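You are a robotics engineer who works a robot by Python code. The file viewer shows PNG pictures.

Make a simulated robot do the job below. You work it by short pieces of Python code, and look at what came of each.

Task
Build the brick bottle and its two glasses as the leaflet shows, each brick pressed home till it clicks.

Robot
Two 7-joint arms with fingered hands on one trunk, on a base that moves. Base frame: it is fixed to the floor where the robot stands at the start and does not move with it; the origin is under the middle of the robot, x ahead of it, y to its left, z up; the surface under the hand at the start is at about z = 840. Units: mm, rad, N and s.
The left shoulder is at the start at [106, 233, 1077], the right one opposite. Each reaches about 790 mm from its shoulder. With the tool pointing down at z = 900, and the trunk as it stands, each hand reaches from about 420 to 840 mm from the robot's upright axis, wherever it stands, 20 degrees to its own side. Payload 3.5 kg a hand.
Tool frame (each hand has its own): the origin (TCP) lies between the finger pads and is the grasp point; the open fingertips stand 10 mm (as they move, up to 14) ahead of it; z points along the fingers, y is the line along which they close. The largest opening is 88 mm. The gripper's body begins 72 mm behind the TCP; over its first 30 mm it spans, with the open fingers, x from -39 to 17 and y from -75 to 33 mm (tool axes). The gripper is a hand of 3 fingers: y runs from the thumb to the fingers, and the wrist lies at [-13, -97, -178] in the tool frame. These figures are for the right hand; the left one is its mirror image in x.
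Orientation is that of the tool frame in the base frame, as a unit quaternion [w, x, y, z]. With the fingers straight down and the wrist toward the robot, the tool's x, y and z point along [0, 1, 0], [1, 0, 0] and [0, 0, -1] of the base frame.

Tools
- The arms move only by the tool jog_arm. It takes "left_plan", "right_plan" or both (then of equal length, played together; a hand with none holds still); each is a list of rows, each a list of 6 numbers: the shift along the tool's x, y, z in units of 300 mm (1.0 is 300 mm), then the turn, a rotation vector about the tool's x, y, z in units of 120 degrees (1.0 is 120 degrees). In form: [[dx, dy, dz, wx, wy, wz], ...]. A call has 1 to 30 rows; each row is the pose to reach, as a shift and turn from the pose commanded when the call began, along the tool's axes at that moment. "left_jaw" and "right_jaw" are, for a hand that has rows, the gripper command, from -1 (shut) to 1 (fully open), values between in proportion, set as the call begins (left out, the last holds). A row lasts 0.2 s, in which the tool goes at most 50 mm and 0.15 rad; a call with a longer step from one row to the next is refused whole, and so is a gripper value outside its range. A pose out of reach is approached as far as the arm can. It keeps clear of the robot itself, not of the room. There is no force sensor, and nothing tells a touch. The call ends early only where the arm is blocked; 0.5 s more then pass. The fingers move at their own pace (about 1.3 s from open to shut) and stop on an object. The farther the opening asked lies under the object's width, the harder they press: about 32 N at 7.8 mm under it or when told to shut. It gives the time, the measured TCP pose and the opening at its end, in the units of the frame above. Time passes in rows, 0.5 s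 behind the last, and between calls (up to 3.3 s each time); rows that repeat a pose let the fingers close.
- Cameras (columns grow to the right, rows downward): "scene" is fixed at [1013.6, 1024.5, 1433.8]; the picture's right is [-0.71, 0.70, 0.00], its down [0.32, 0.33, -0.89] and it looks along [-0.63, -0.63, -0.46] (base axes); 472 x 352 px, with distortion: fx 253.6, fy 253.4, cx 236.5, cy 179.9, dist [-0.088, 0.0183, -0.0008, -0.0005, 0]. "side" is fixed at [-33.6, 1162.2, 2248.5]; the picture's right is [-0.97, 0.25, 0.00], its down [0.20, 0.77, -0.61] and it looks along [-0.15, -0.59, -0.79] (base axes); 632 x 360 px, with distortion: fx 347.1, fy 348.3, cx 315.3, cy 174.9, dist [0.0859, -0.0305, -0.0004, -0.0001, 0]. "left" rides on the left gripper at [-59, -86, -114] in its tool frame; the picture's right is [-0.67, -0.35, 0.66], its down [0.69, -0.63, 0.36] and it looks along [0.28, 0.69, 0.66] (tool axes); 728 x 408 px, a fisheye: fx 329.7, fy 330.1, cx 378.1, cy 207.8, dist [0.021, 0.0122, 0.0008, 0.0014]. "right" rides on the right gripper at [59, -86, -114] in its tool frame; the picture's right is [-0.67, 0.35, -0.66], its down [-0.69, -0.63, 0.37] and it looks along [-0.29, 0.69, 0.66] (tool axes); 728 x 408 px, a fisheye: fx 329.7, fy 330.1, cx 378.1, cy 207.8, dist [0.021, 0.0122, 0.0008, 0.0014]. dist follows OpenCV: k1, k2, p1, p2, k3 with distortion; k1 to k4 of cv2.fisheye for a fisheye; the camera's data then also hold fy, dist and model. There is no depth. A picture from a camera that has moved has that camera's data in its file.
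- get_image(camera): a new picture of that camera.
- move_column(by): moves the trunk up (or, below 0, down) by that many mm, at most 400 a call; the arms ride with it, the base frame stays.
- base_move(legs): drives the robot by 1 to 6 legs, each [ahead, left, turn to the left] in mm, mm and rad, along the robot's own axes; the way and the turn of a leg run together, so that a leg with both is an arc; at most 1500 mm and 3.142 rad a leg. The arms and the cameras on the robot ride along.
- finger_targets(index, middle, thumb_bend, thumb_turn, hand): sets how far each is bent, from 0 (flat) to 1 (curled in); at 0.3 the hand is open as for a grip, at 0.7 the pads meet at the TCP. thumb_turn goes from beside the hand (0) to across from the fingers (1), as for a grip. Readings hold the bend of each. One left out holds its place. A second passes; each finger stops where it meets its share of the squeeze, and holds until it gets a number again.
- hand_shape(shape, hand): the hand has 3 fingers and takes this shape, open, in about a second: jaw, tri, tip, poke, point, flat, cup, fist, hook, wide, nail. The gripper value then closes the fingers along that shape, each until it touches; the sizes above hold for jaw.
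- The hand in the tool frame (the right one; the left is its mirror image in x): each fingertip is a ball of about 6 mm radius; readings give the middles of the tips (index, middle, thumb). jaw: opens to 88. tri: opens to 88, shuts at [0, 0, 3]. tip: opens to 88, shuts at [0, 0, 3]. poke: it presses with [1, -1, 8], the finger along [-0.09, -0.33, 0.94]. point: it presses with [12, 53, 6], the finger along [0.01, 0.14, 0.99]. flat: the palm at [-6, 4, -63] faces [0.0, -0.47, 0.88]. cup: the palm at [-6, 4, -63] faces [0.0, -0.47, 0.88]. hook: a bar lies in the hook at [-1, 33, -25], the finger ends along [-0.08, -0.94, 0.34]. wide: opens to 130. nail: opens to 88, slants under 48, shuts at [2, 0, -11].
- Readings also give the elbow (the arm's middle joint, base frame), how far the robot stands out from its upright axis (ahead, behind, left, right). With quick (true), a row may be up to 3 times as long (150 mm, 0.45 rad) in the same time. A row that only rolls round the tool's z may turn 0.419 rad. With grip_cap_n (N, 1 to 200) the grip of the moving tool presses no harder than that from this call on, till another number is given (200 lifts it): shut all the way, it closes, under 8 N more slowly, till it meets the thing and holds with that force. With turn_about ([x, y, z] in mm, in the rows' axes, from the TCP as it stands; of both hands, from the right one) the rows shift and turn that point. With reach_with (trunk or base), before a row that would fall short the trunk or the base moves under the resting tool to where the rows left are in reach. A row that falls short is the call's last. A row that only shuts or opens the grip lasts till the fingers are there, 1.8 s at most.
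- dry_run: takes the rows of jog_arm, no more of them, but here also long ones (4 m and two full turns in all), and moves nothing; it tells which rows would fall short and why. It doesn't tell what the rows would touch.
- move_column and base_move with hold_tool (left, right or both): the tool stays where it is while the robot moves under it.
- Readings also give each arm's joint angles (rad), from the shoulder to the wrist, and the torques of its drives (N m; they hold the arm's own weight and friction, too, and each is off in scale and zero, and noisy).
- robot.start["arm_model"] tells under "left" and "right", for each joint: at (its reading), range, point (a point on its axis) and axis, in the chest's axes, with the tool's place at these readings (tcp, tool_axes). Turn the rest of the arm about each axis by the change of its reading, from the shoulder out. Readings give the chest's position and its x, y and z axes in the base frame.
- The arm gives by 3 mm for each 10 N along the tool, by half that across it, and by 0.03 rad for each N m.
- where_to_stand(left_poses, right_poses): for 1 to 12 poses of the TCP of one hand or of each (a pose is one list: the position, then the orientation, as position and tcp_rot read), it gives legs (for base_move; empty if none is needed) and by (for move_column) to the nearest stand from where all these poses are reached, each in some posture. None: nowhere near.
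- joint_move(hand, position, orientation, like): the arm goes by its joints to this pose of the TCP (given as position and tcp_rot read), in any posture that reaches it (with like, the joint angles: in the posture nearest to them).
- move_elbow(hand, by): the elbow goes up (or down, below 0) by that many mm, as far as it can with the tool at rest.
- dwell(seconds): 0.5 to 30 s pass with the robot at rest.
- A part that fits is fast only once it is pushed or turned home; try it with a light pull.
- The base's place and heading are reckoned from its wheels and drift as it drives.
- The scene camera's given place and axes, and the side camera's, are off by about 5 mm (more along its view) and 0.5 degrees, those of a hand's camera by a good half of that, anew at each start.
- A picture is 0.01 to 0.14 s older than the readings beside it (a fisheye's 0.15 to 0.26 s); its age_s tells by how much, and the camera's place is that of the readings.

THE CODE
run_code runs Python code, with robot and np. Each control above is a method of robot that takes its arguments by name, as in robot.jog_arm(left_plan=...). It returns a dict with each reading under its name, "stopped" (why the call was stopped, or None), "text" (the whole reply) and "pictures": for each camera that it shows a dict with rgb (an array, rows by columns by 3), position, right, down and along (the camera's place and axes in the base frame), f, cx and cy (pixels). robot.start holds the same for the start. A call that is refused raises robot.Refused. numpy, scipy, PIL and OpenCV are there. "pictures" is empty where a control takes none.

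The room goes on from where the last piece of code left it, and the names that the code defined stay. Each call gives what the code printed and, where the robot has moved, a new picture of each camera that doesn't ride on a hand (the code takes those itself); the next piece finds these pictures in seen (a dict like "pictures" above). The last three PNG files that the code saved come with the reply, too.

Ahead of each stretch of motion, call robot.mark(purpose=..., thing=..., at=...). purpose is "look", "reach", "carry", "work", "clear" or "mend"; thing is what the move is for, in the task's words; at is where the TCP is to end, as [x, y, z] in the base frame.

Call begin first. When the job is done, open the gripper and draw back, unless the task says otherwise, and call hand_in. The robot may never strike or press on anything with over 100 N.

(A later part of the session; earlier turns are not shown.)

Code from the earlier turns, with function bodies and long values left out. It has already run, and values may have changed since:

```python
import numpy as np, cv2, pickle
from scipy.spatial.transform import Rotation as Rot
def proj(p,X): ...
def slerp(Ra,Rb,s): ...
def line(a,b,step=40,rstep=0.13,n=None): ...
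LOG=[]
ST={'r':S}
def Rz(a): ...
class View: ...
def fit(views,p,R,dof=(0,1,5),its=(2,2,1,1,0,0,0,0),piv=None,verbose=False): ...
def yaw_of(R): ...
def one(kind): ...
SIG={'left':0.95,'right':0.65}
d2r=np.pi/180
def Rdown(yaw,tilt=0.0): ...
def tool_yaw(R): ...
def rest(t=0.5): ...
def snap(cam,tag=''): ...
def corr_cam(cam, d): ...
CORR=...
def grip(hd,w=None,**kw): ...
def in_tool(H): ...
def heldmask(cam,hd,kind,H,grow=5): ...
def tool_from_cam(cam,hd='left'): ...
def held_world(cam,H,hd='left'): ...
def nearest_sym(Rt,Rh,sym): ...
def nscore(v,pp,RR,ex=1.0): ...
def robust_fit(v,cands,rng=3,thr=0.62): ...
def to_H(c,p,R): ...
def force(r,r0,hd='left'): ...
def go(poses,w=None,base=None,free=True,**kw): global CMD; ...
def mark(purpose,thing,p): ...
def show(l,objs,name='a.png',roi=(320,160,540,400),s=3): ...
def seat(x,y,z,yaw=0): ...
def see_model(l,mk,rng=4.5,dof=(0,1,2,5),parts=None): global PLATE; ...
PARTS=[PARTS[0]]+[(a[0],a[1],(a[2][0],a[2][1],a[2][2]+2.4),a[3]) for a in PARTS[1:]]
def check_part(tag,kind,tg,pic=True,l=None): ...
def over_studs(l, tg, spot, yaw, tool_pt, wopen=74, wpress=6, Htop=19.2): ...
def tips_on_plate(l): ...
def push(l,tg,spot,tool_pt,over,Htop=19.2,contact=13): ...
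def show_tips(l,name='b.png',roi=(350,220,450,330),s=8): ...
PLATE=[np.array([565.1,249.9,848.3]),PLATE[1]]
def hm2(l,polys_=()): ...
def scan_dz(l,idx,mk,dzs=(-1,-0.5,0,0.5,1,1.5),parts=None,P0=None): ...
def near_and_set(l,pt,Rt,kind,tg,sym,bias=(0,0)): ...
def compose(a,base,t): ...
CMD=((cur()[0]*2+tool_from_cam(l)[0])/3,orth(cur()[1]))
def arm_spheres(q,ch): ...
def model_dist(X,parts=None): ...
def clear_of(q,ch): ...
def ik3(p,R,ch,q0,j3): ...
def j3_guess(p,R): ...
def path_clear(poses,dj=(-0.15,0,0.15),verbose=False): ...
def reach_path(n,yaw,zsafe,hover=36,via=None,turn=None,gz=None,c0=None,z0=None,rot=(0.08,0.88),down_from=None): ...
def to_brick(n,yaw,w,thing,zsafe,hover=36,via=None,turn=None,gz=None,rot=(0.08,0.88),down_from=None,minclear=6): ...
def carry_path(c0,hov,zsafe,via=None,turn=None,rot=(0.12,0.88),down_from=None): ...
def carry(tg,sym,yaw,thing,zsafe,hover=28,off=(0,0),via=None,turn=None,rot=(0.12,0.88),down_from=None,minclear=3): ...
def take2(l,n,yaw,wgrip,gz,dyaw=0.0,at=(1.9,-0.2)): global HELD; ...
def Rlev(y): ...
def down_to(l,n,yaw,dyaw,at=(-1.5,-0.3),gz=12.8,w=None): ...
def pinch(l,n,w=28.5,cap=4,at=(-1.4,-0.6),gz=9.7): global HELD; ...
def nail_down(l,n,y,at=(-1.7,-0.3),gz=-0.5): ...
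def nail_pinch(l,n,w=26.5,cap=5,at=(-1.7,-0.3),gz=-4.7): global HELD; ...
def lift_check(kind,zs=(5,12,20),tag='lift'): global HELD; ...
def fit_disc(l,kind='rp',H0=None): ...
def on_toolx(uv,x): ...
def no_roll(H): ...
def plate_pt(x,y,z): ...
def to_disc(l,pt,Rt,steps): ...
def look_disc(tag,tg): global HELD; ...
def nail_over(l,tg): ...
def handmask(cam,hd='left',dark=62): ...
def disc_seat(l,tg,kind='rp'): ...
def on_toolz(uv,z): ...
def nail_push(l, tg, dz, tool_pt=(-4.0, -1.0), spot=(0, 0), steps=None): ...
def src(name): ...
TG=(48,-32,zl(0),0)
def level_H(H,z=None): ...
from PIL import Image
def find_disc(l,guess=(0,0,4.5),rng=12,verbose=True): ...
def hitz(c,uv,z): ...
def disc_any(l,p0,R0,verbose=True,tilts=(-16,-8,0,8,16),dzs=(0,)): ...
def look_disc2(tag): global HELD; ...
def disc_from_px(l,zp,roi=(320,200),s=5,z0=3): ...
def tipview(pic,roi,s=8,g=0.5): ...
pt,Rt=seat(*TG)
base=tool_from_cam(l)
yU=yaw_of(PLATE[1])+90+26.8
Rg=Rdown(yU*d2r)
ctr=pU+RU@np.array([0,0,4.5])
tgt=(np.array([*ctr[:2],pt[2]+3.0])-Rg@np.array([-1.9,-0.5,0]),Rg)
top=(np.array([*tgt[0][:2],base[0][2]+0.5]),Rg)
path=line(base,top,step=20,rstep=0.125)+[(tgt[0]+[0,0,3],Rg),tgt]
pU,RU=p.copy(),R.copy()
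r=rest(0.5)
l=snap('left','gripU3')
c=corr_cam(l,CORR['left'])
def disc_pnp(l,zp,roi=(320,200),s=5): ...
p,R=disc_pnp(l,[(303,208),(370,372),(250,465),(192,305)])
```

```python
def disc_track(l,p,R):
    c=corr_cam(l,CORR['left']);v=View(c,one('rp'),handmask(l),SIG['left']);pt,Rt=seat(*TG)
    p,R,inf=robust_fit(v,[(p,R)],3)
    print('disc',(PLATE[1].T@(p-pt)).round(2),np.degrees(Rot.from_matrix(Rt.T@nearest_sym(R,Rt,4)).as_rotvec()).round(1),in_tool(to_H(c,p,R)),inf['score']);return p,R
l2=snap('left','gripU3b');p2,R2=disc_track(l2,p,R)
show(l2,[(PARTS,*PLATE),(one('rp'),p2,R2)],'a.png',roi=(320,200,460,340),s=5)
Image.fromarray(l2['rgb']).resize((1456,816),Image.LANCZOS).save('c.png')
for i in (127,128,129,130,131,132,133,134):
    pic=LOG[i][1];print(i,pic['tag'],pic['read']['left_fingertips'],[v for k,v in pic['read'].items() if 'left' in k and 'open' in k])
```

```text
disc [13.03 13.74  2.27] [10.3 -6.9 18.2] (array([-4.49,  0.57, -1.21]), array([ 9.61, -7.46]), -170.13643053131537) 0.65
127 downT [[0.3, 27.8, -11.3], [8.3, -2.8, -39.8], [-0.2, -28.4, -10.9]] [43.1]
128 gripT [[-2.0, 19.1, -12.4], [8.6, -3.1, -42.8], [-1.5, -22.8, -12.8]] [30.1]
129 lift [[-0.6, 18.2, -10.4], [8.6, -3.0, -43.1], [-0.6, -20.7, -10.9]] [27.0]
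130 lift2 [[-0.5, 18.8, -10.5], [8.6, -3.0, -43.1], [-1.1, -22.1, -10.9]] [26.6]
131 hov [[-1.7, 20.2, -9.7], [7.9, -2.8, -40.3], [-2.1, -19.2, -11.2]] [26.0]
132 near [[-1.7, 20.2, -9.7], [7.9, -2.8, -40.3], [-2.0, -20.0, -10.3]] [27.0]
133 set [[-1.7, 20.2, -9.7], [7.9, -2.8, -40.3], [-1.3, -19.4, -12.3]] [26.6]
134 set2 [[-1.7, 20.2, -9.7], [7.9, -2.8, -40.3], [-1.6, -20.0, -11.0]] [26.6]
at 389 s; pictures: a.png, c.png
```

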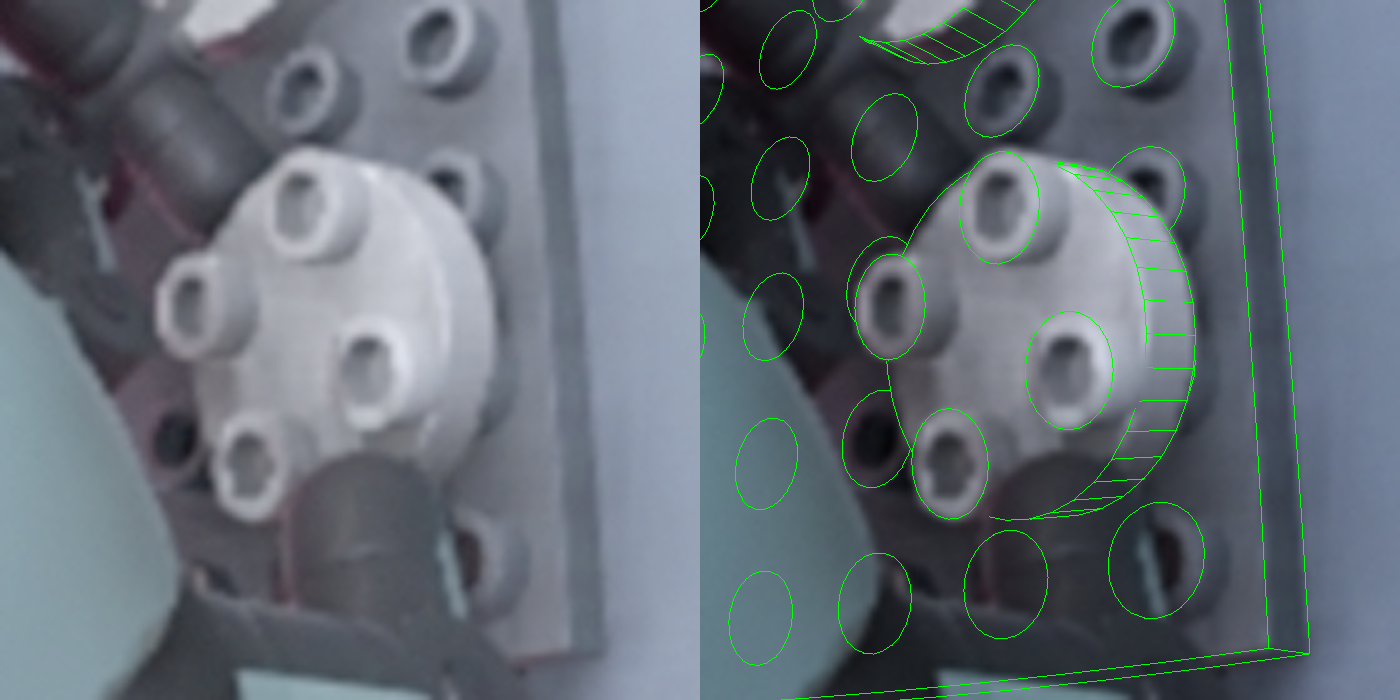

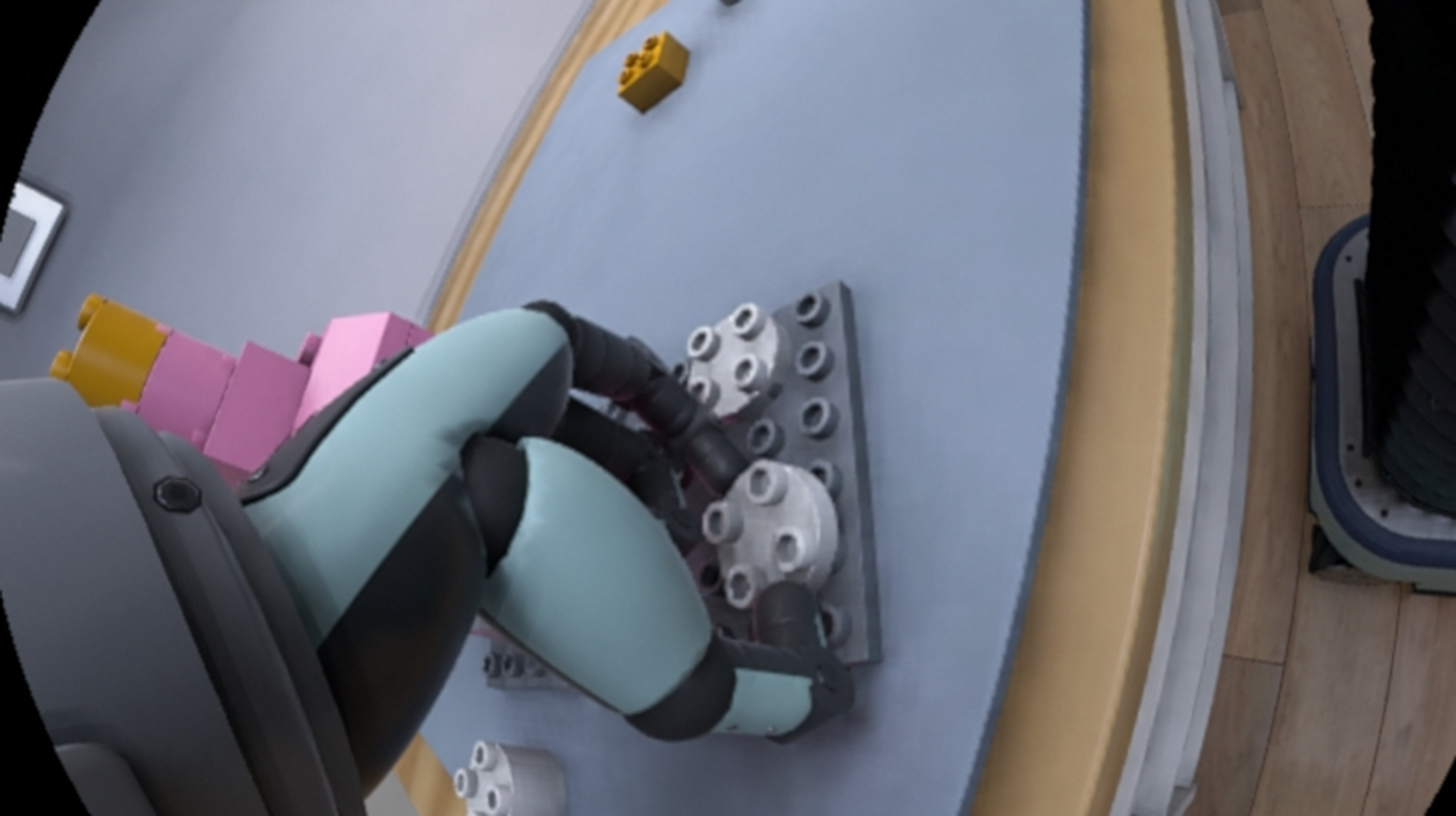

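```python
l=l2;pt,Rt=seat(*TG);base=tool_from_cam(l);y0=tool_yaw(base[1]);Rg=Rdown((y0-18.0)*d2r)
end=(pt+[0,0,5.0]-Rg@np.array([-3.8,0.2,0]),Rg);zt=pt[2]+10.0
a=(np.array([*base[0][:2],base[0][2]+5]),base[1]);b=(np.array([*base[0][:2],zt]),base[1])
mid=[(np.array([*(base[0][:2]*(1-f)+end[0][:2]*f),zt]),slerp(base[1],Rg,f)) for f in (0.35,0.72,1.0)]
path=[a,b]+mid+[(end[0]+[0,0,2],Rg),end]
print(path_clear(path),round(tool_yaw(Rg),1))
mark('carry','white round plate',end[0])
go(path,base=base,free=False);r=rest();print('F',force(r,ST['r0']),r['left_fingertips'])
l=snap('left','setU3');c=corr_cam(l,CORR['left'])
pT,RT=tool_from_cam(l);p,R=disc_any(l,pT+RT@np.array([-3.8,0.2,0.5]),Rt,verbose=False);see_model(l,heldmask(l,'left','rp',to_H(c,p,R),7));p,R=disc_any(l,p,R,dzs=(-1.5,0,1.5));print(tips_on_plate(l));HELD=to_H(c,p,R)
show(l,[(PARTS,*PLATE),(one('rp'),p,R)],'a.png',roi=(320,200,460,340),s=5);print(PLATE[1].T@(tool_from_cam(l)[0]-seat(*TG)[0]))
```

```text
(2.1, 'body', 4, -0.15) -72.4
t390.7 stop=None pos[516.8 288.  856.4] err[-0.24  0.81 -1.01] yaw-72.51 tilt[-0.21 -0.15] open26.5 J[ 0.41  1.62 -0.86  1.97  2.15 -0.61 -0.78] el[305.4, 533.1, 1190.9]
F [ 1.17 -1.88 -3.81] [[-2.3, 16.8, -10.3], [7.4, -2.9, -47.8], [-2.5, -21.8, -11.9]]
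model [566.98 260.89 846.98] -171.76 tilt [0. 0.] moved [ 1.47 -0.04  1.22] score 0.48
0.62 [3.18 0.6  5.73] [11.3 -3.7  1.1] (array([-6.52,  0.49, -1.04]), array([  5.23, -10.5 ]), -171.34597273053524)
0.62 [3.24 0.57 5.73] [11.2 -4.1  0.8] (array([-6.57,  0.44, -1.04]), array([  5.6 , -10.33]), -171.04639446327943)
0.63 [3.07 0.71 5.58] [11.3 -3.7  1.1] (array([-6.43,  0.61, -0.88]), array([  5.21, -10.58]), -171.35290246732018)
0.63 [2.91 0.92 5.31] [11.5 -3.6  0.9] (array([-6.31,  0.85, -0.62]), array([  5.18, -10.72]), -171.22451267044832)
[[ 44.34 -15.99  21.62]
 [ 37.86 -37.01  59.1 ]
 [ 50.8  -54.04  23.24]]
[-3.17 -0.94  4.67]
at 391 s; pictures: scene, side, a.png
```

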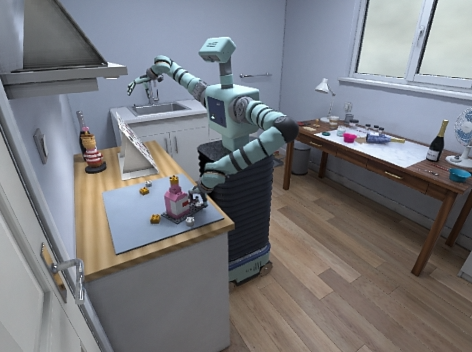

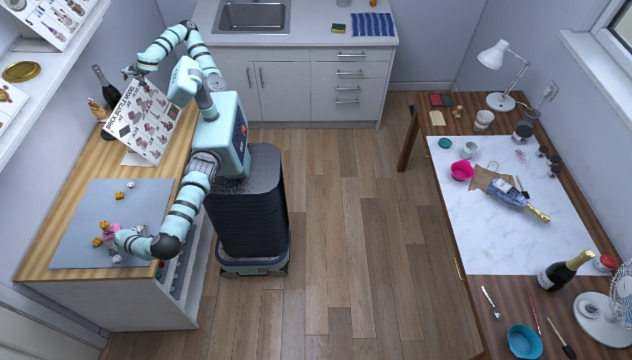

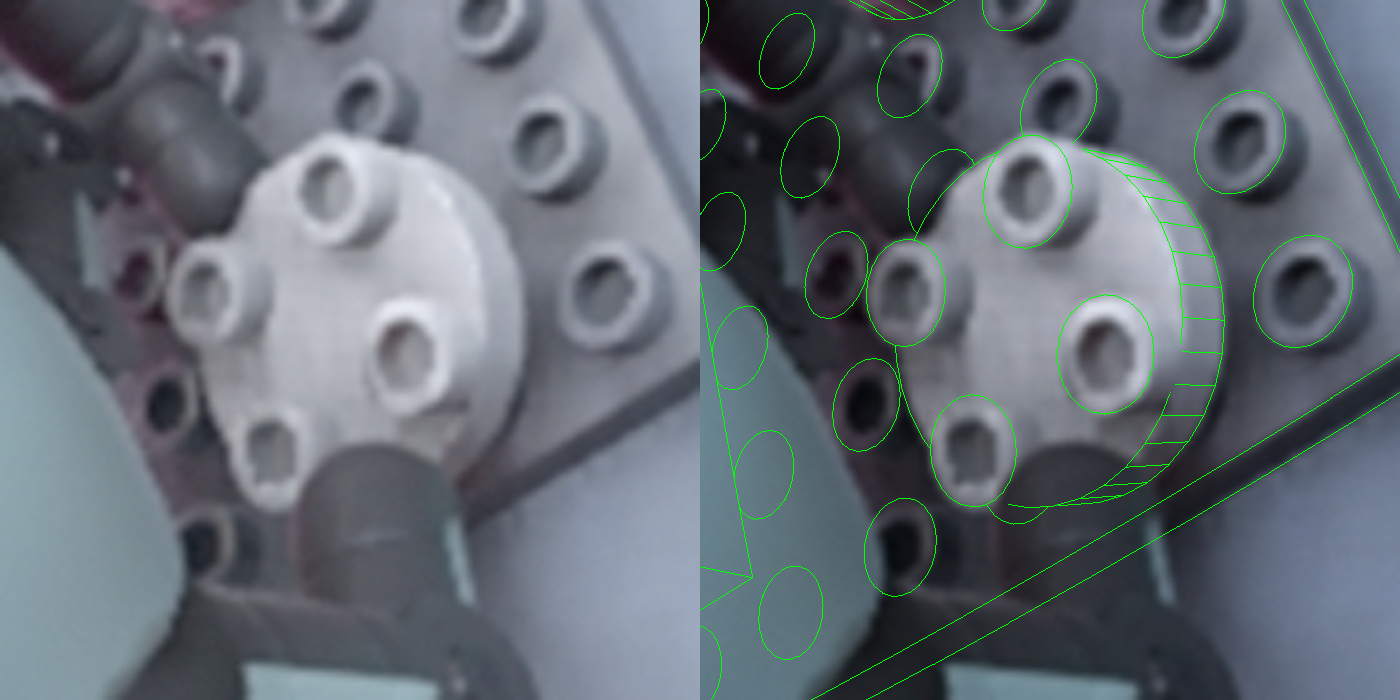

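```python
d=PLATE[1]@np.array([-3.6,-0.8,0.3])
go([(CMD[0]+0.6*d+[0,0,0.5],CMD[1]),(CMD[0]+d,Rz(-0.8*d2r)@CMD[1])],free=False);r=rest();print('F',force(r,ST['r0']),r['left_fingertips'])
def relook(tag,p,R):
    global HELD
    l=snap('left',tag);c=corr_cam(l,CORR['left'])
    if p is None: p,R=held_world(l,HELD)
    p1,R1=disc_track(l,p,R);p2,R2=disc_any(l,p,R,verbose=False)
    v=View(c,one('rp'),handmask(l),SIG['left']);p,R=min([(p1,R1),(p2,R2)],key=lambda a:nscore(v,*a,0))
    see_model(l,heldmask(l,'left','rp',to_H(c,p,R),7));p,R=disc_track(l,p,R);HELD=to_H(c,p,R)
    show(l,[(PARTS,*PLATE),(one('rp'),p,R)],'a.png',roi=(320,200,460,340),s=5);print('tool',PLATE[1].T@(tool_from_cam(l)[0]-seat(*TG)[0]));return l,p,R
l,p,R=relook('setU4',None,None)
```

```text
t392.0 stop=None pos[520.9 289.4 857.7] err[-0.25 -0.44 -0.11] yaw-73.20 tilt[-0.32 -0.16] open24.7 J[ 0.42  1.61 -0.85  1.95  2.18 -0.64 -0.81] el[305.5, 530.5, 1186.4]
F [ 1.22 -1.5  -3.54] [[-1.8, 17.7, -10.2], [7.4, -2.9, -47.8], [-1.6, -20.6, -11.1]]
disc [-0.35  0.57  3.57] [10.5 -3.7 -1. ] (array([-6.39,  0.52, -0.16]), array([ 5.01, -9.64]), -170.15722027874088) 0.6
model [566.1  260.01 845.67] -171.7 tilt [0. 0.] moved [-0.88 -0.88 -1.31] score 0.46
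disc [-1.43 -0.18  4.8 ] [10.5 -3.7 -1.1] (array([-6.35,  0.59, -0.08]), array([ 5.03, -9.6 ]), -170.0705943655308) 0.6
tool [-7.63 -1.69  4.7 ]
at 393 s; pictures: scene, side, a.png
```

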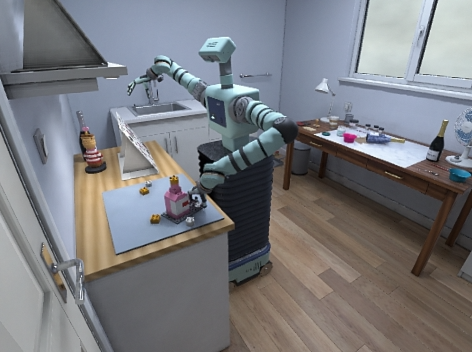

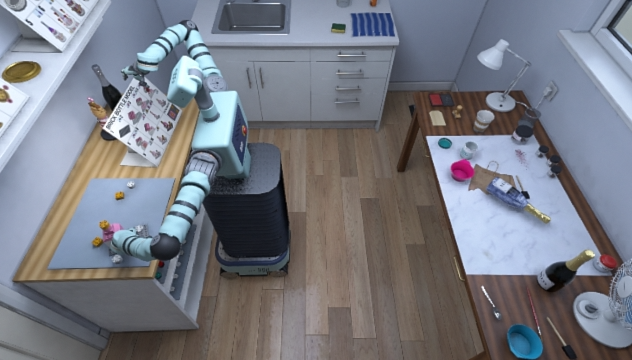

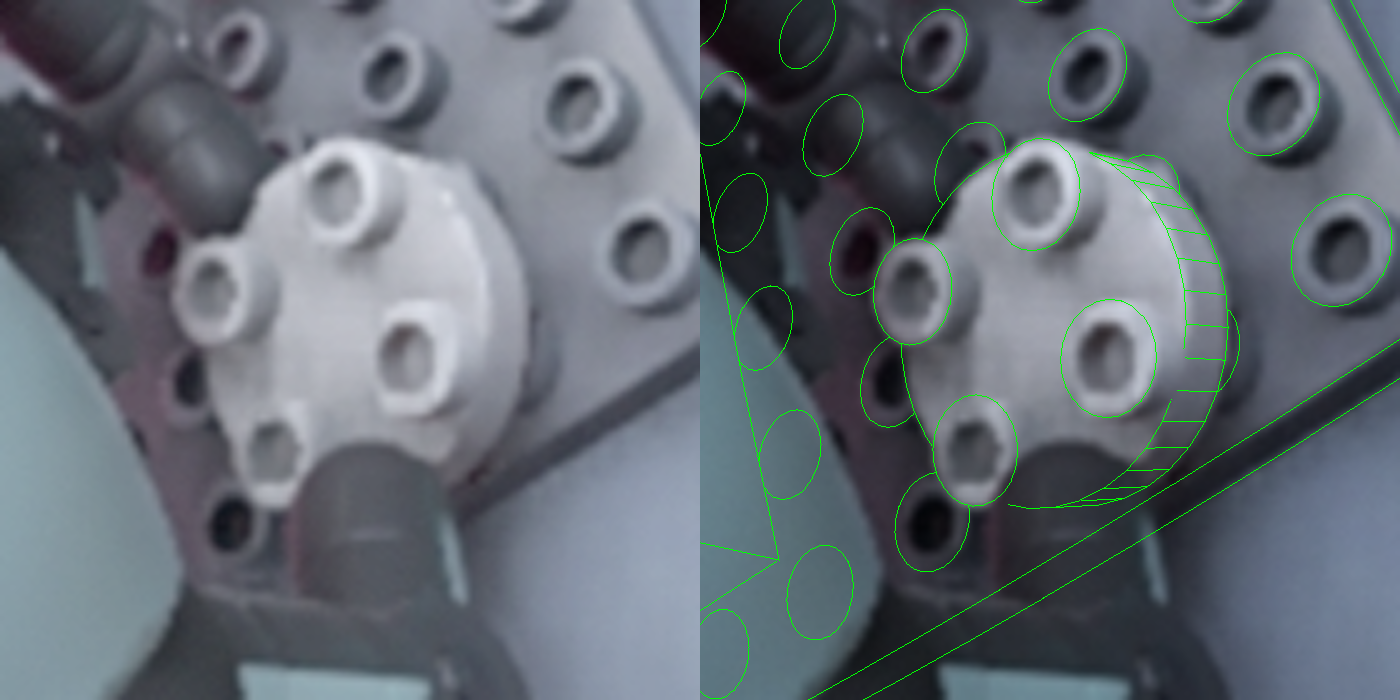

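```python
d=PLATE[1]@np.array([1.2,0.1,-1.6])
go([(CMD[0]+PLATE[1]@np.array([1.2,0.1,0]),Rz(0.8*d2r)@CMD[1]),(CMD[0]+d,Rz(0.8*d2r)@CMD[1])],free=False);r=rest();print('F',force(r,ST['r0']),r['left_fingertips'])
l,p,R=relook('setU5',None,None)
```

```text
t393.2 stop=None pos[520.1 288.3 857. ] err[ 0.12 -1.27  0.79] yaw-72.39 tilt[-0.34 -0.05] open24.3 J[ 0.41  1.61 -0.86  1.96  2.16 -0.62 -0.79] el[305.5, 530.5, 1186.4]
F [ 1.12 -2.35 -2.82] [[-1.8, 17.7, -10.2], [7.4, -2.9, -47.8], [-1.6, -20.6, -11.1]]
disc [-0.32  0.26  4.9 ] [10.6 -2.8 -0.5] (array([-6.43,  0.53, -0.4 ]), array([ 4.11, -9.96]), -169.89910410710783) 0.64
model [565.68 259.99 846.32] -171.72 tilt [0. 0.] moved [-0.42 -0.01  0.65] score 0.47
disc [-0.63  0.18  4.43] [10.5 -2.7 -0.3] (array([-6.5 ,  0.37, -0.58]), array([ 3.96, -9.85]), -170.04636584258202) 0.64
tool [-6.98 -1.24  3.8 ]
at 394 s; pictures: scene, side, a.png
```

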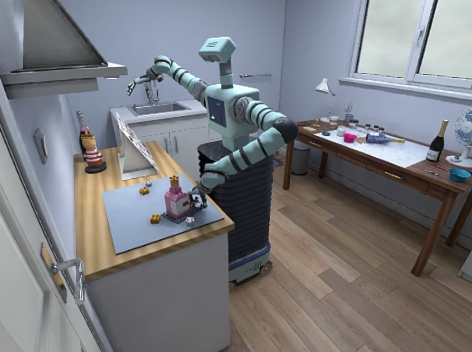

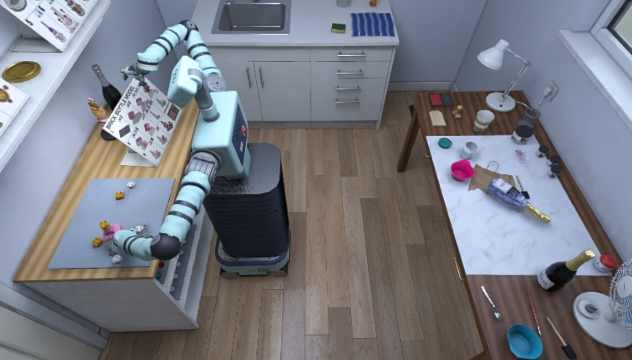

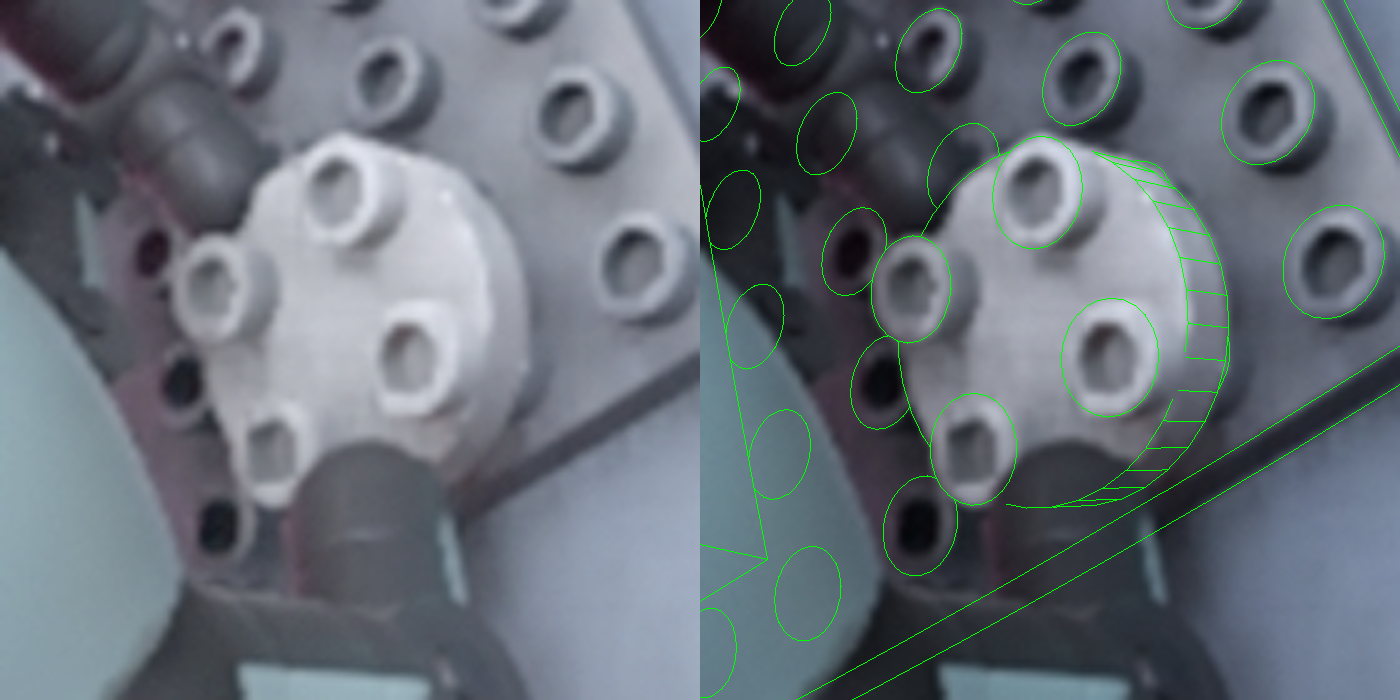

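```python
grip('left',w=37,grip_cap_n=200);rest()
pt,Rt=seat(*TG)
l,p,R=relook('relU',pt+[0,0,3.3],Rt)
```

```text
t 395.1 open 36.7 tips [[-1.6, 23.6, -9.9], [6.8, -2.6, -39.8], [0.4, -24.3, -11.5]] bend [0.62, 0.93, 0.41, 1.0] pos [520.2, 288.5, 856.7] None
disc [-0.75 -0.85  4.58] [ 8.7 -1.   1.1] (array([-6.35, -0.5 , -0.93]), array([ 1.87, -8.45]), -171.67363552444908) 0.59
model [565.41 260.43 846.39] -171.96 tilt [0. 0.] moved [-0.27  0.44  0.07] score 0.49
disc [-0.75  0.34  4.1 ] [ 9.9 -2.6  0. ] (array([-6.49,  0.01, -0.52]), array([ 3.8, -9.3]), -170.21911248088645) 0.54
tool [-7.15 -0.75  3.54]
at 396 s; pictures: scene, side, a.png
```

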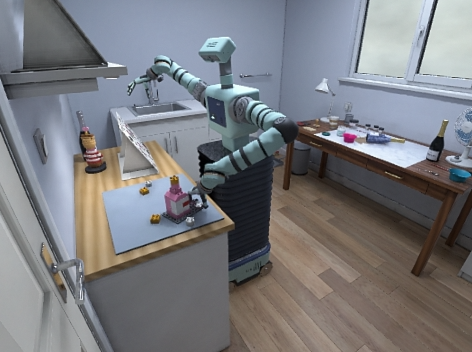

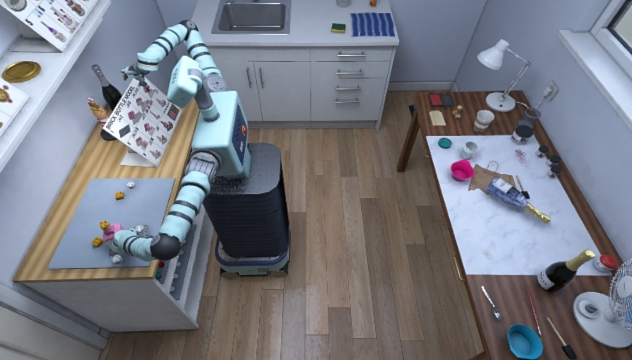

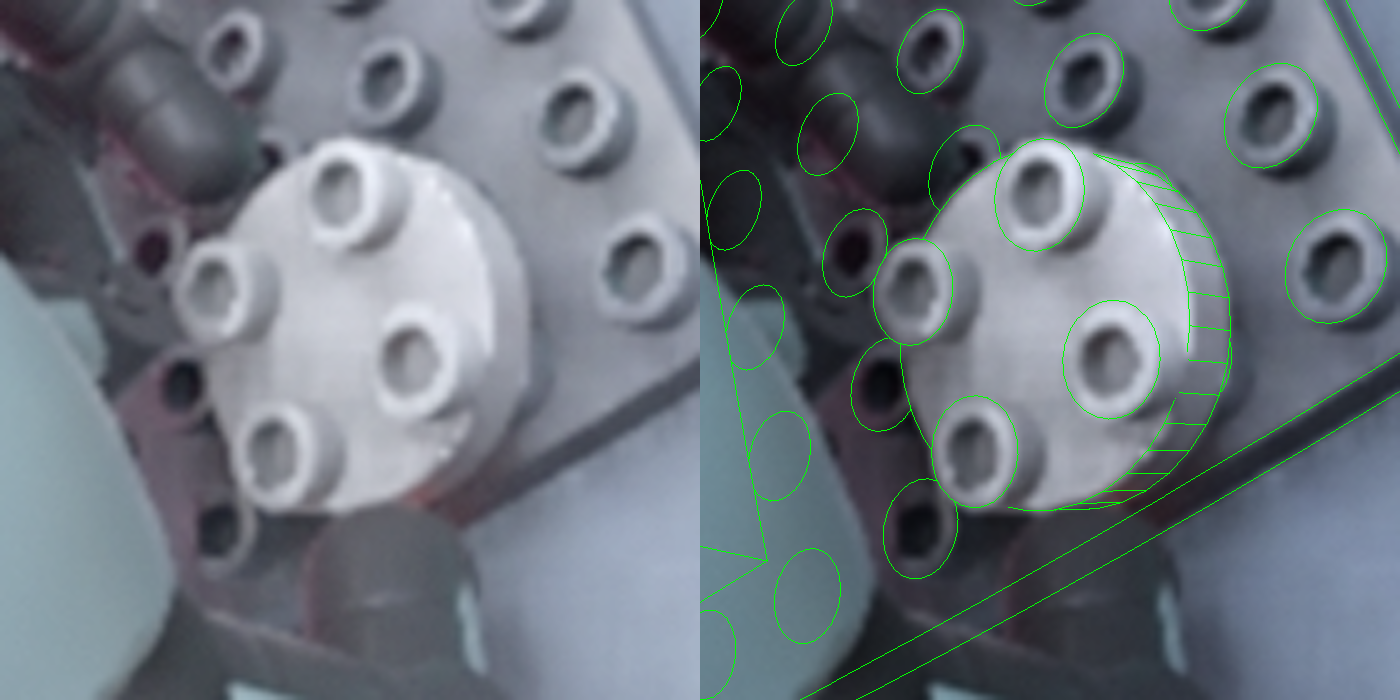

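```python
pics=[l]+[snap('left','relU%d'%i) for i in range(3)]
lm=dict(l);lm['rgb']=np.mean([q['rgb'].astype(float) for q in pics],0).round().astype(np.uint8)
c=corr_cam(lm,CORR['left']);see_model(lm,heldmask(lm,'left','rp',to_H(c,p,R),5));pt,Rt=seat(*TG)
v=View(c,one('rp'),handmask(lm),SIG['left']);e=(p-c['position']);e/=abs(e[2]);z0=(p-pt)[2]
for z in (1.5,2.2,2.8,3.4,4.0,4.6,5.2,6):
    p2,R2,inf=fit([v],p-e*(z-z0),R,(0,1,3,4,5),(1,0,0,0,0,0),piv=(0,0,0));print((PLATE[1].T@(p2-pt)).round(2),np.degrees(Rot.from_matrix(Rt.T@nearest_sym(R2,Rt,4)).as_rotvec()).round(1),round(float(nscore(v,p2,R2,0)),3))
im=cv2.resize((255*(lm['rgb'][215:320,345:445]/255.)**0.75).astype(np.uint8),None,fx=10,fy=10,interpolation=cv2.INTER_LANCZOS4);Image.fromarray(im).save('a.png')
print(tips_on_plate(l))
```

```text
model [565.41 260.44 846.4 ] -171.96 tilt [0. 0.] moved [-0.    0.01  0.01] score 0.48
[-2.6   2.33  1.5 ] [11.5 -1.4  0.1] 0.649
[-2.11  1.79  2.2 ] [11.  -1.7  0. ] 0.613
[-1.69  1.3   2.8 ] [10.6 -1.8  0.2] 0.586
[-1.19  0.86  3.4 ] [10.2 -2.6 -0.1] 0.562
[-0.8   0.44  4.  ] [10.1 -2.7 -0.1] 0.554
[-0.39  0.04  4.6 ] [10.  -3.  -0.2] 0.549
[ 0.04 -0.42  5.2 ] [ 9.6 -3.1 -0.2] 0.547
[ 0.6  -1.11  6.  ] [ 8.9 -3.4 -0.1] 0.56
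[[ 38.42  -9.21  20.09]
 [ 34.3  -36.48  49.93]
 [ 44.43 -56.78  21.68]]
at 396 s; pictures: a.png
```

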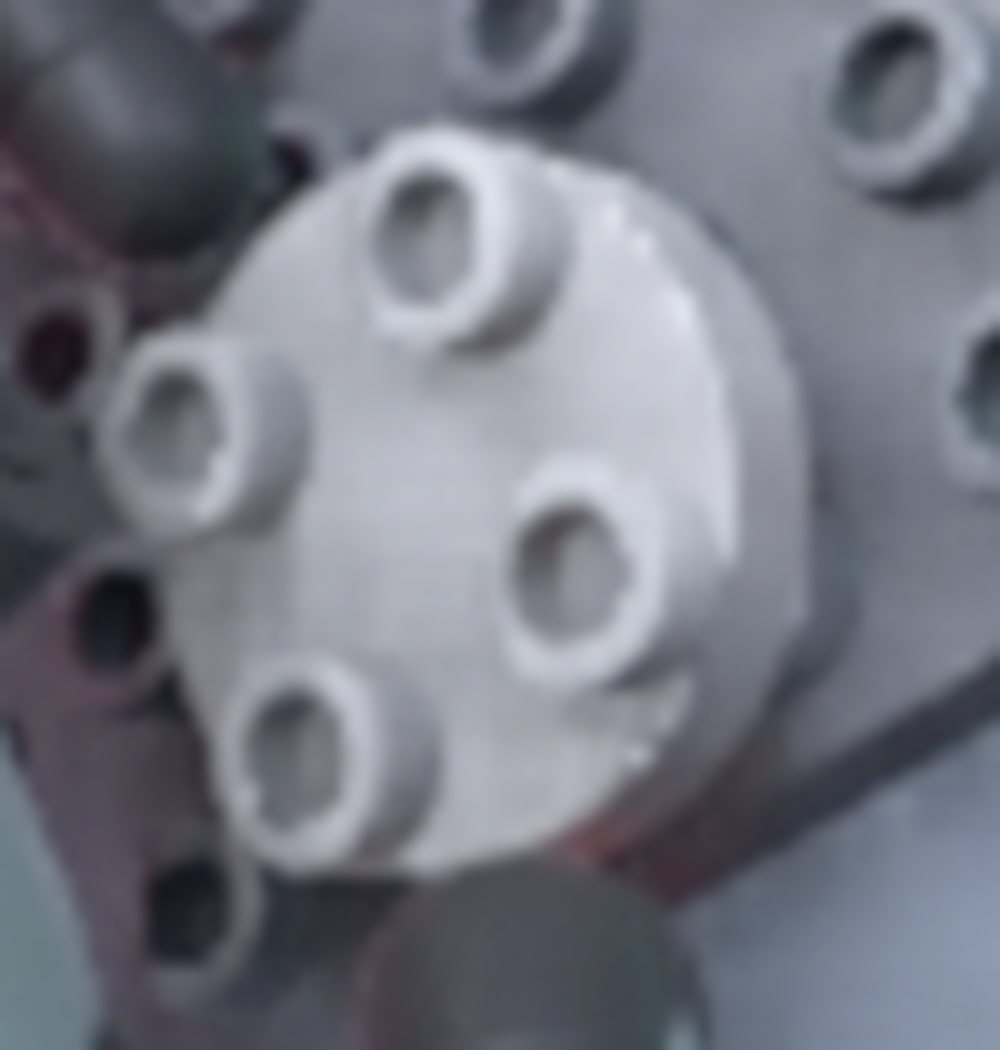

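```python
pt,Rt=seat(*TG);base=tool_from_cam(l);Rv=Rdown((yaw_of(PLATE[1])+90)*d2r)
up=(pt+PLATE[1]@np.array([0.2,1.0,3+10.4+7.5])-Rv@np.array([-3.6,-1.0,-2.0]),Rv)
mark('work','white round plate',pt+[0,0,6.4])
path=[(base[0]+[0,0,6],base[1]),(0.5*(base[0]+up[0])+[0,0,5],slerp(base[1],Rv,0.5)),up];print(path_clear(path))
go(path,base=base,free=False);grip('left',w=0);ST['r0']=rest()
pU,RU=p,R
l,p,R=relook('overU',pU,RU);print(tips_on_plate(l))
```

```text
(-2.0, 'body', 0, -0.15)
t396.6 stop=None pos[515.6 285.7 871.4] err[-1.46  1.79 -0.55] yaw-82.09 tilt[ 0.24 -0.21] open36.7 J[ 0.42  1.61 -0.81  1.94  2.29 -0.78 -0.93] el[307.5, 534.2, 1188.1]
t 398.7 open 0.0 tips [[-3.8, 3.8, -9.3], [6.8, -2.6, -39.8], [-1.3, -6.0, -10.2]] bend [0.76, 0.93, 0.55, 1.0] pos [515.5, 285.8, 871.4] None
disc [-0.95 -1.35  5.12] [11.5  1.3  1. ] (array([-2.19, -2.59, 13.42]), array([ -1.22, -11.24]), 178.99339602548073) 0.63
model [564.83 261.99 846.72] -172.04 tilt [0. 0.] moved [-0.59  1.55  0.32] score 0.57
disc [-4.82  1.61  6.36] [15.7 20.   1.5] (array([ 1.36, -1.29, 11.87]), array([-19.37, -14.84]), 175.83422297675776) 0.61
tool [-3.44  2.88 18.23]
[[ 49.59 -27.14  35.88]
 [ 37.8  -32.58  69.49]
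 [ 46.81 -34.45  36.06]]
at 399 s; pictures: scene, side, a.png
```

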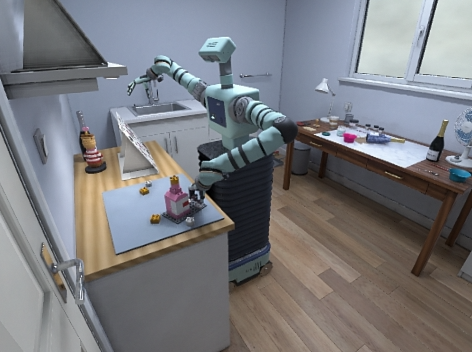

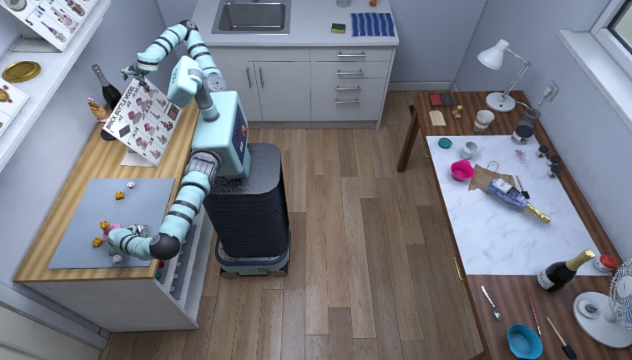

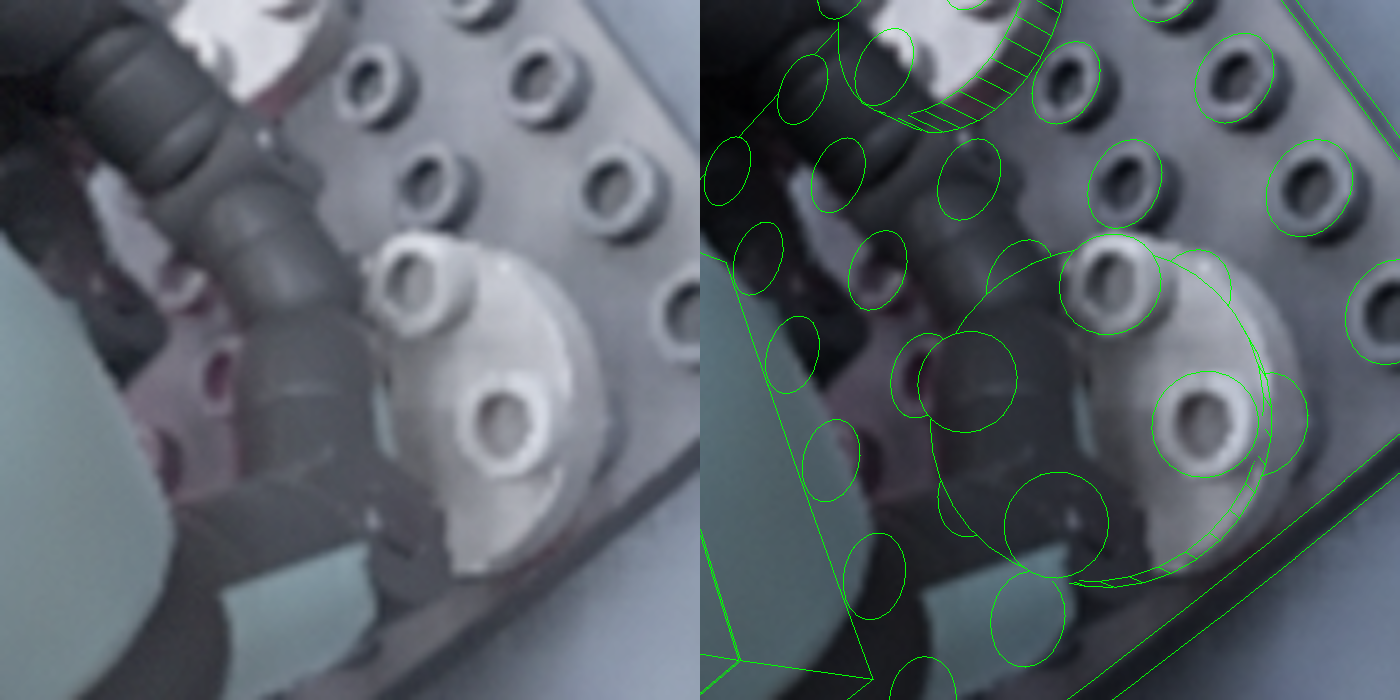

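```python
c=corr_cam(l,CORR['left']);pt,Rt=seat(*TG)
see_model(l,heldmask(l,'left','rp',to_H(c,pt+[0,0,4],Rt),8));pt,Rt=seat(*TG)
v=View(c,one('rp'),handmask(l),SIG['left'])
for off,rv in [((-2.11,1.79,2.2),(11,-1.7,0)),((-1.69,1.3,2.8),(10.6,-1.8,.2)),((-1.19,.86,3.4),(10.2,-2.6,-.1)),((-.8,.44,4),(10.1,-2.7,-.1)),((-.39,.04,4.6),(10,-3,-.2)),((.04,-.42,5.2),(9.6,-3.1,-.2)),((.6,-1.11,6),(8.9,-3.4,-.1)),((0,0,3.3),(0,0,0))]:
    p1=pt+PLATE[1]@np.array(off);R1=Rt@Rot.from_rotvec(np.radians(rv)).as_matrix();s0=float(nscore(v,p1,R1,0))
    p2,R2,inf=fit([v],p1,R1,(0,1),(0,0,0));print(off,round(s0,3),(PLATE[1].T@(p2-p1)).round(2),round(float(nscore(v,p2,R2,0)),3))
p=pt+PLATE[1]@np.array((-.39,.04,4.6));R=Rt@Rot.from_rotvec(np.radians((10,-3,-.2))).as_matrix()
show(l,[(PARTS,*PLATE),(one('rp'),p,R)],'a.png',roi=(330,210,470,350),s=5)
```

```text
model [564.82 262.   846.73] -172.04 tilt [0. 0.] moved [-0.01  0.01  0.01] score 0.57
(-2.11, 1.79, 2.2) 0.748 [0.29 0.07 0.  ] 0.68
(-1.69, 1.3, 2.8) 0.704 [0.22 0.05 0.  ] 0.656
(-1.19, 0.86, 3.4) 0.671 [0.16 0.02 0.  ] 0.645
(-0.8, 0.44, 4) 0.639 [0.06 0.01 0.  ] 0.631
(-0.39, 0.04, 4.6) 0.624 [-0.03  0.    0.  ] 0.626
(0.04, -0.42, 5.2) 0.619 [-0.13 -0.01  0.  ] 0.62
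(0.6, -1.11, 6) 0.638 [-0.25  0.01  0.  ] 0.626
(0, 0, 3.3) 1.032 [-0.86 -0.15  0.  ] 0.965
at 399 s; pictures: a.png
```

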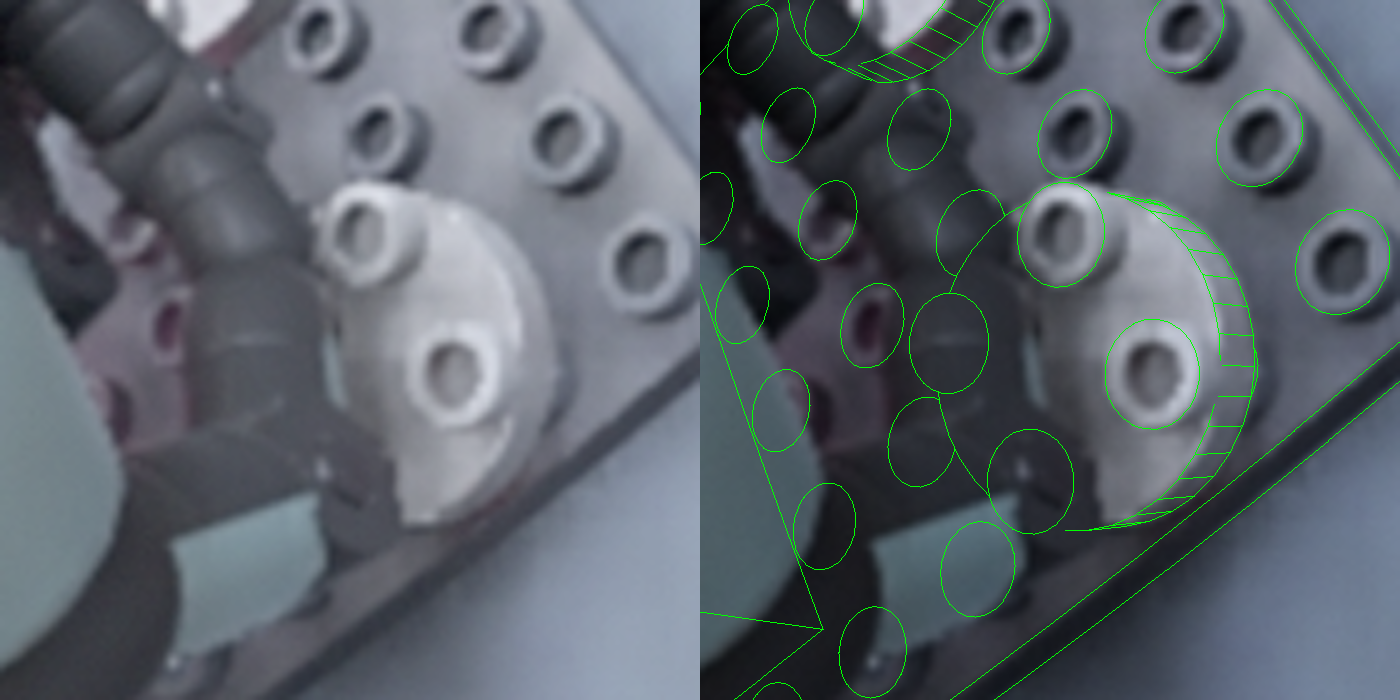

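```python
ST['dy']=0
l=nail_push(l,TG,0.6,tool_pt=(-3.4,-1.0),spot=(0.0,1.5),steps=[7.5,4.5,2.0])
p,R=disc_seat(l,TG);print(tips_on_plate(l))
```

```text
t400.3 stop=None pos[514.  283.6 861.6] err[-2.56 -1.44  1.42] yaw-82.32 tilt[-0.13  0.22] open0.0 J[ 0.43  1.58 -0.82  1.92  2.27 -0.79 -0.93] el[312.3, 530.3, 1179.1]
F [-1.92 -0.03  5.49] [[-5.0, 2.0, -11.0], [6.7, -2.0, -49.3], [-0.7, -4.5, -12.3]]
model [564.58 261.36 846.45] -171.97 tilt [0. 0.] moved [-0.23 -0.64 -0.28] score 0.55
0 [-0.08  0.24  0.  ] 2.5 0.98
1 [0.02 0.88 1.  ] -0.7 0.808
2 [0.14 0.85 2.  ] -2.5 0.774
3 [0.13 0.4  3.  ] -1.4 0.813
4 [ 0.14 -0.23  4.  ] 0.4 0.866
5 [ 0.1  -0.32  5.  ] 0.3 0.906
free [-1.56  2.32  0.  ] [-2.6  5.6 -0.6] 0.539
[[ 50.54 -26.68  26.78]
 [ 38.67 -30.52  65.04]
 [ 46.19 -33.15  28.07]]
at 401 s; pictures: scene, side, a.png
```

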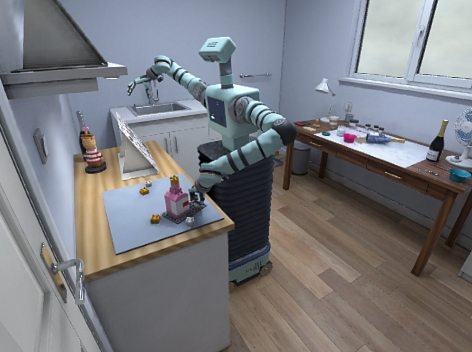

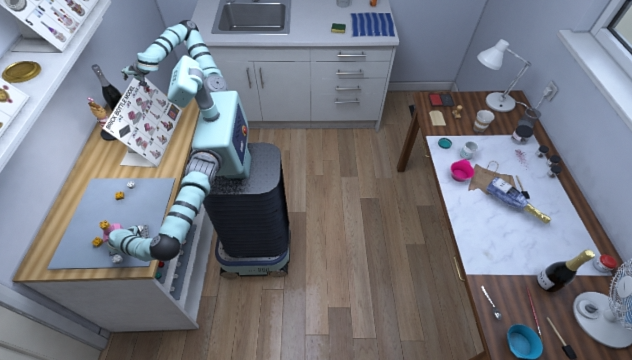

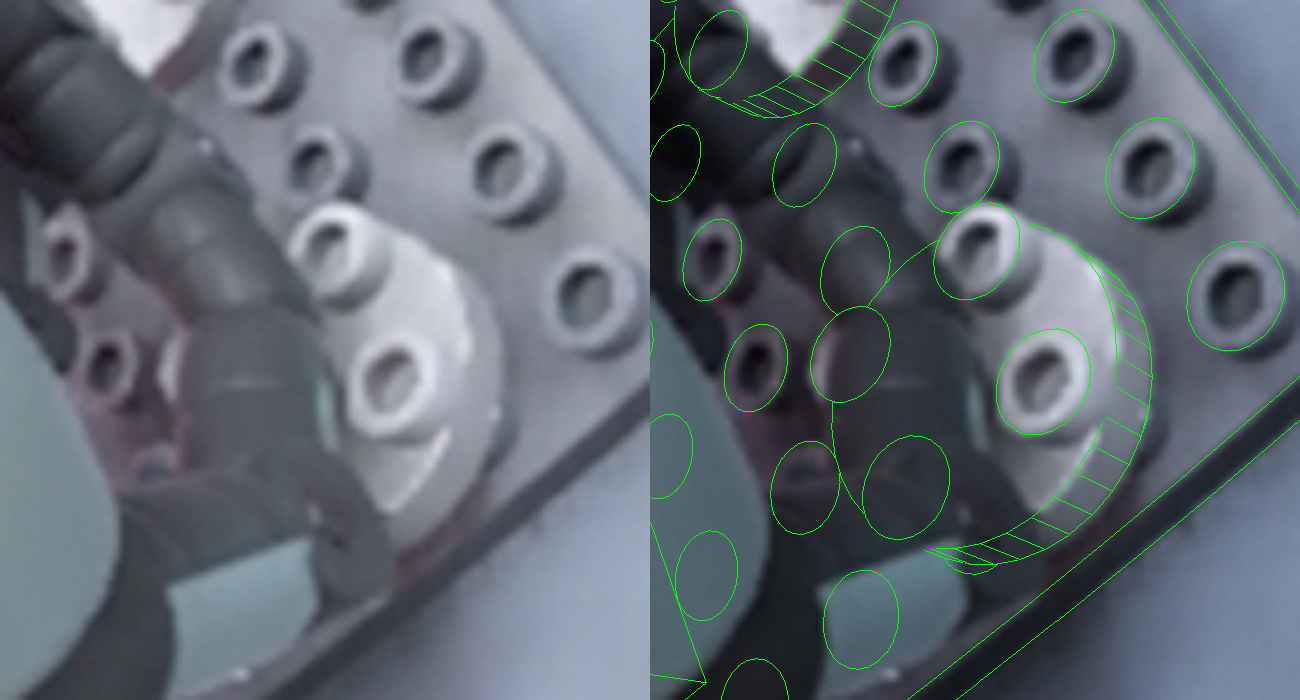

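```python
s_=PLATE[1]@np.array([-1.2,-0.8,0])
r=go([(CMD[0]+s_-[0,0,z],CMD[1]) for z in (2,5,8)],free=False);r=rest();print('F',force(r,ST['r0']),r['left_fingertips'])
l=snap('left','pressedU');p,R=disc_seat(l,TG);print(tips_on_plate(l))
```

```text
t401.8 stop=None pos[514.3 284.6 859.6] err[-3.29 -3.08  7.46] yaw-82.32 tilt[-0.11 -0.01] open0.0 J[ 0.43  1.57 -0.82  1.91  2.27 -0.8  -0.93] el[313.1, 532.9, 1175.1]
F [-2.41  1.02 19.38] [[-5.0, 2.0, -11.0], [6.7, -2.0, -49.3], [-1.4, -4.7, -12.1]]
model [565.03 261.43 846.68] -172.04 tilt [0. 0.] moved [0.44 0.07 0.23] score 0.54
0 [-0.25  0.91  0.  ] 0.0 0.765
1 [-0.03  0.82  1.  ] -2.3 0.739
2 [0.15 0.29 2.  ] -0.9 0.766
3 [ 0.19 -0.32  3.  ] 1.0 0.825
4 [ 0.02 -0.56  4.  ] 1.0 0.91
5 [ 0.02 -0.26  5.  ] -0.8 0.922
free [-1.45  1.94 -0.73] [-2.8  4.1 -0.5] 0.549
[[ 49.92 -26.47  25.18]
 [ 38.13 -30.45  63.46]
 [ 46.3  -33.15  26.27]]
at 402 s; pictures: scene, side, a.png
```

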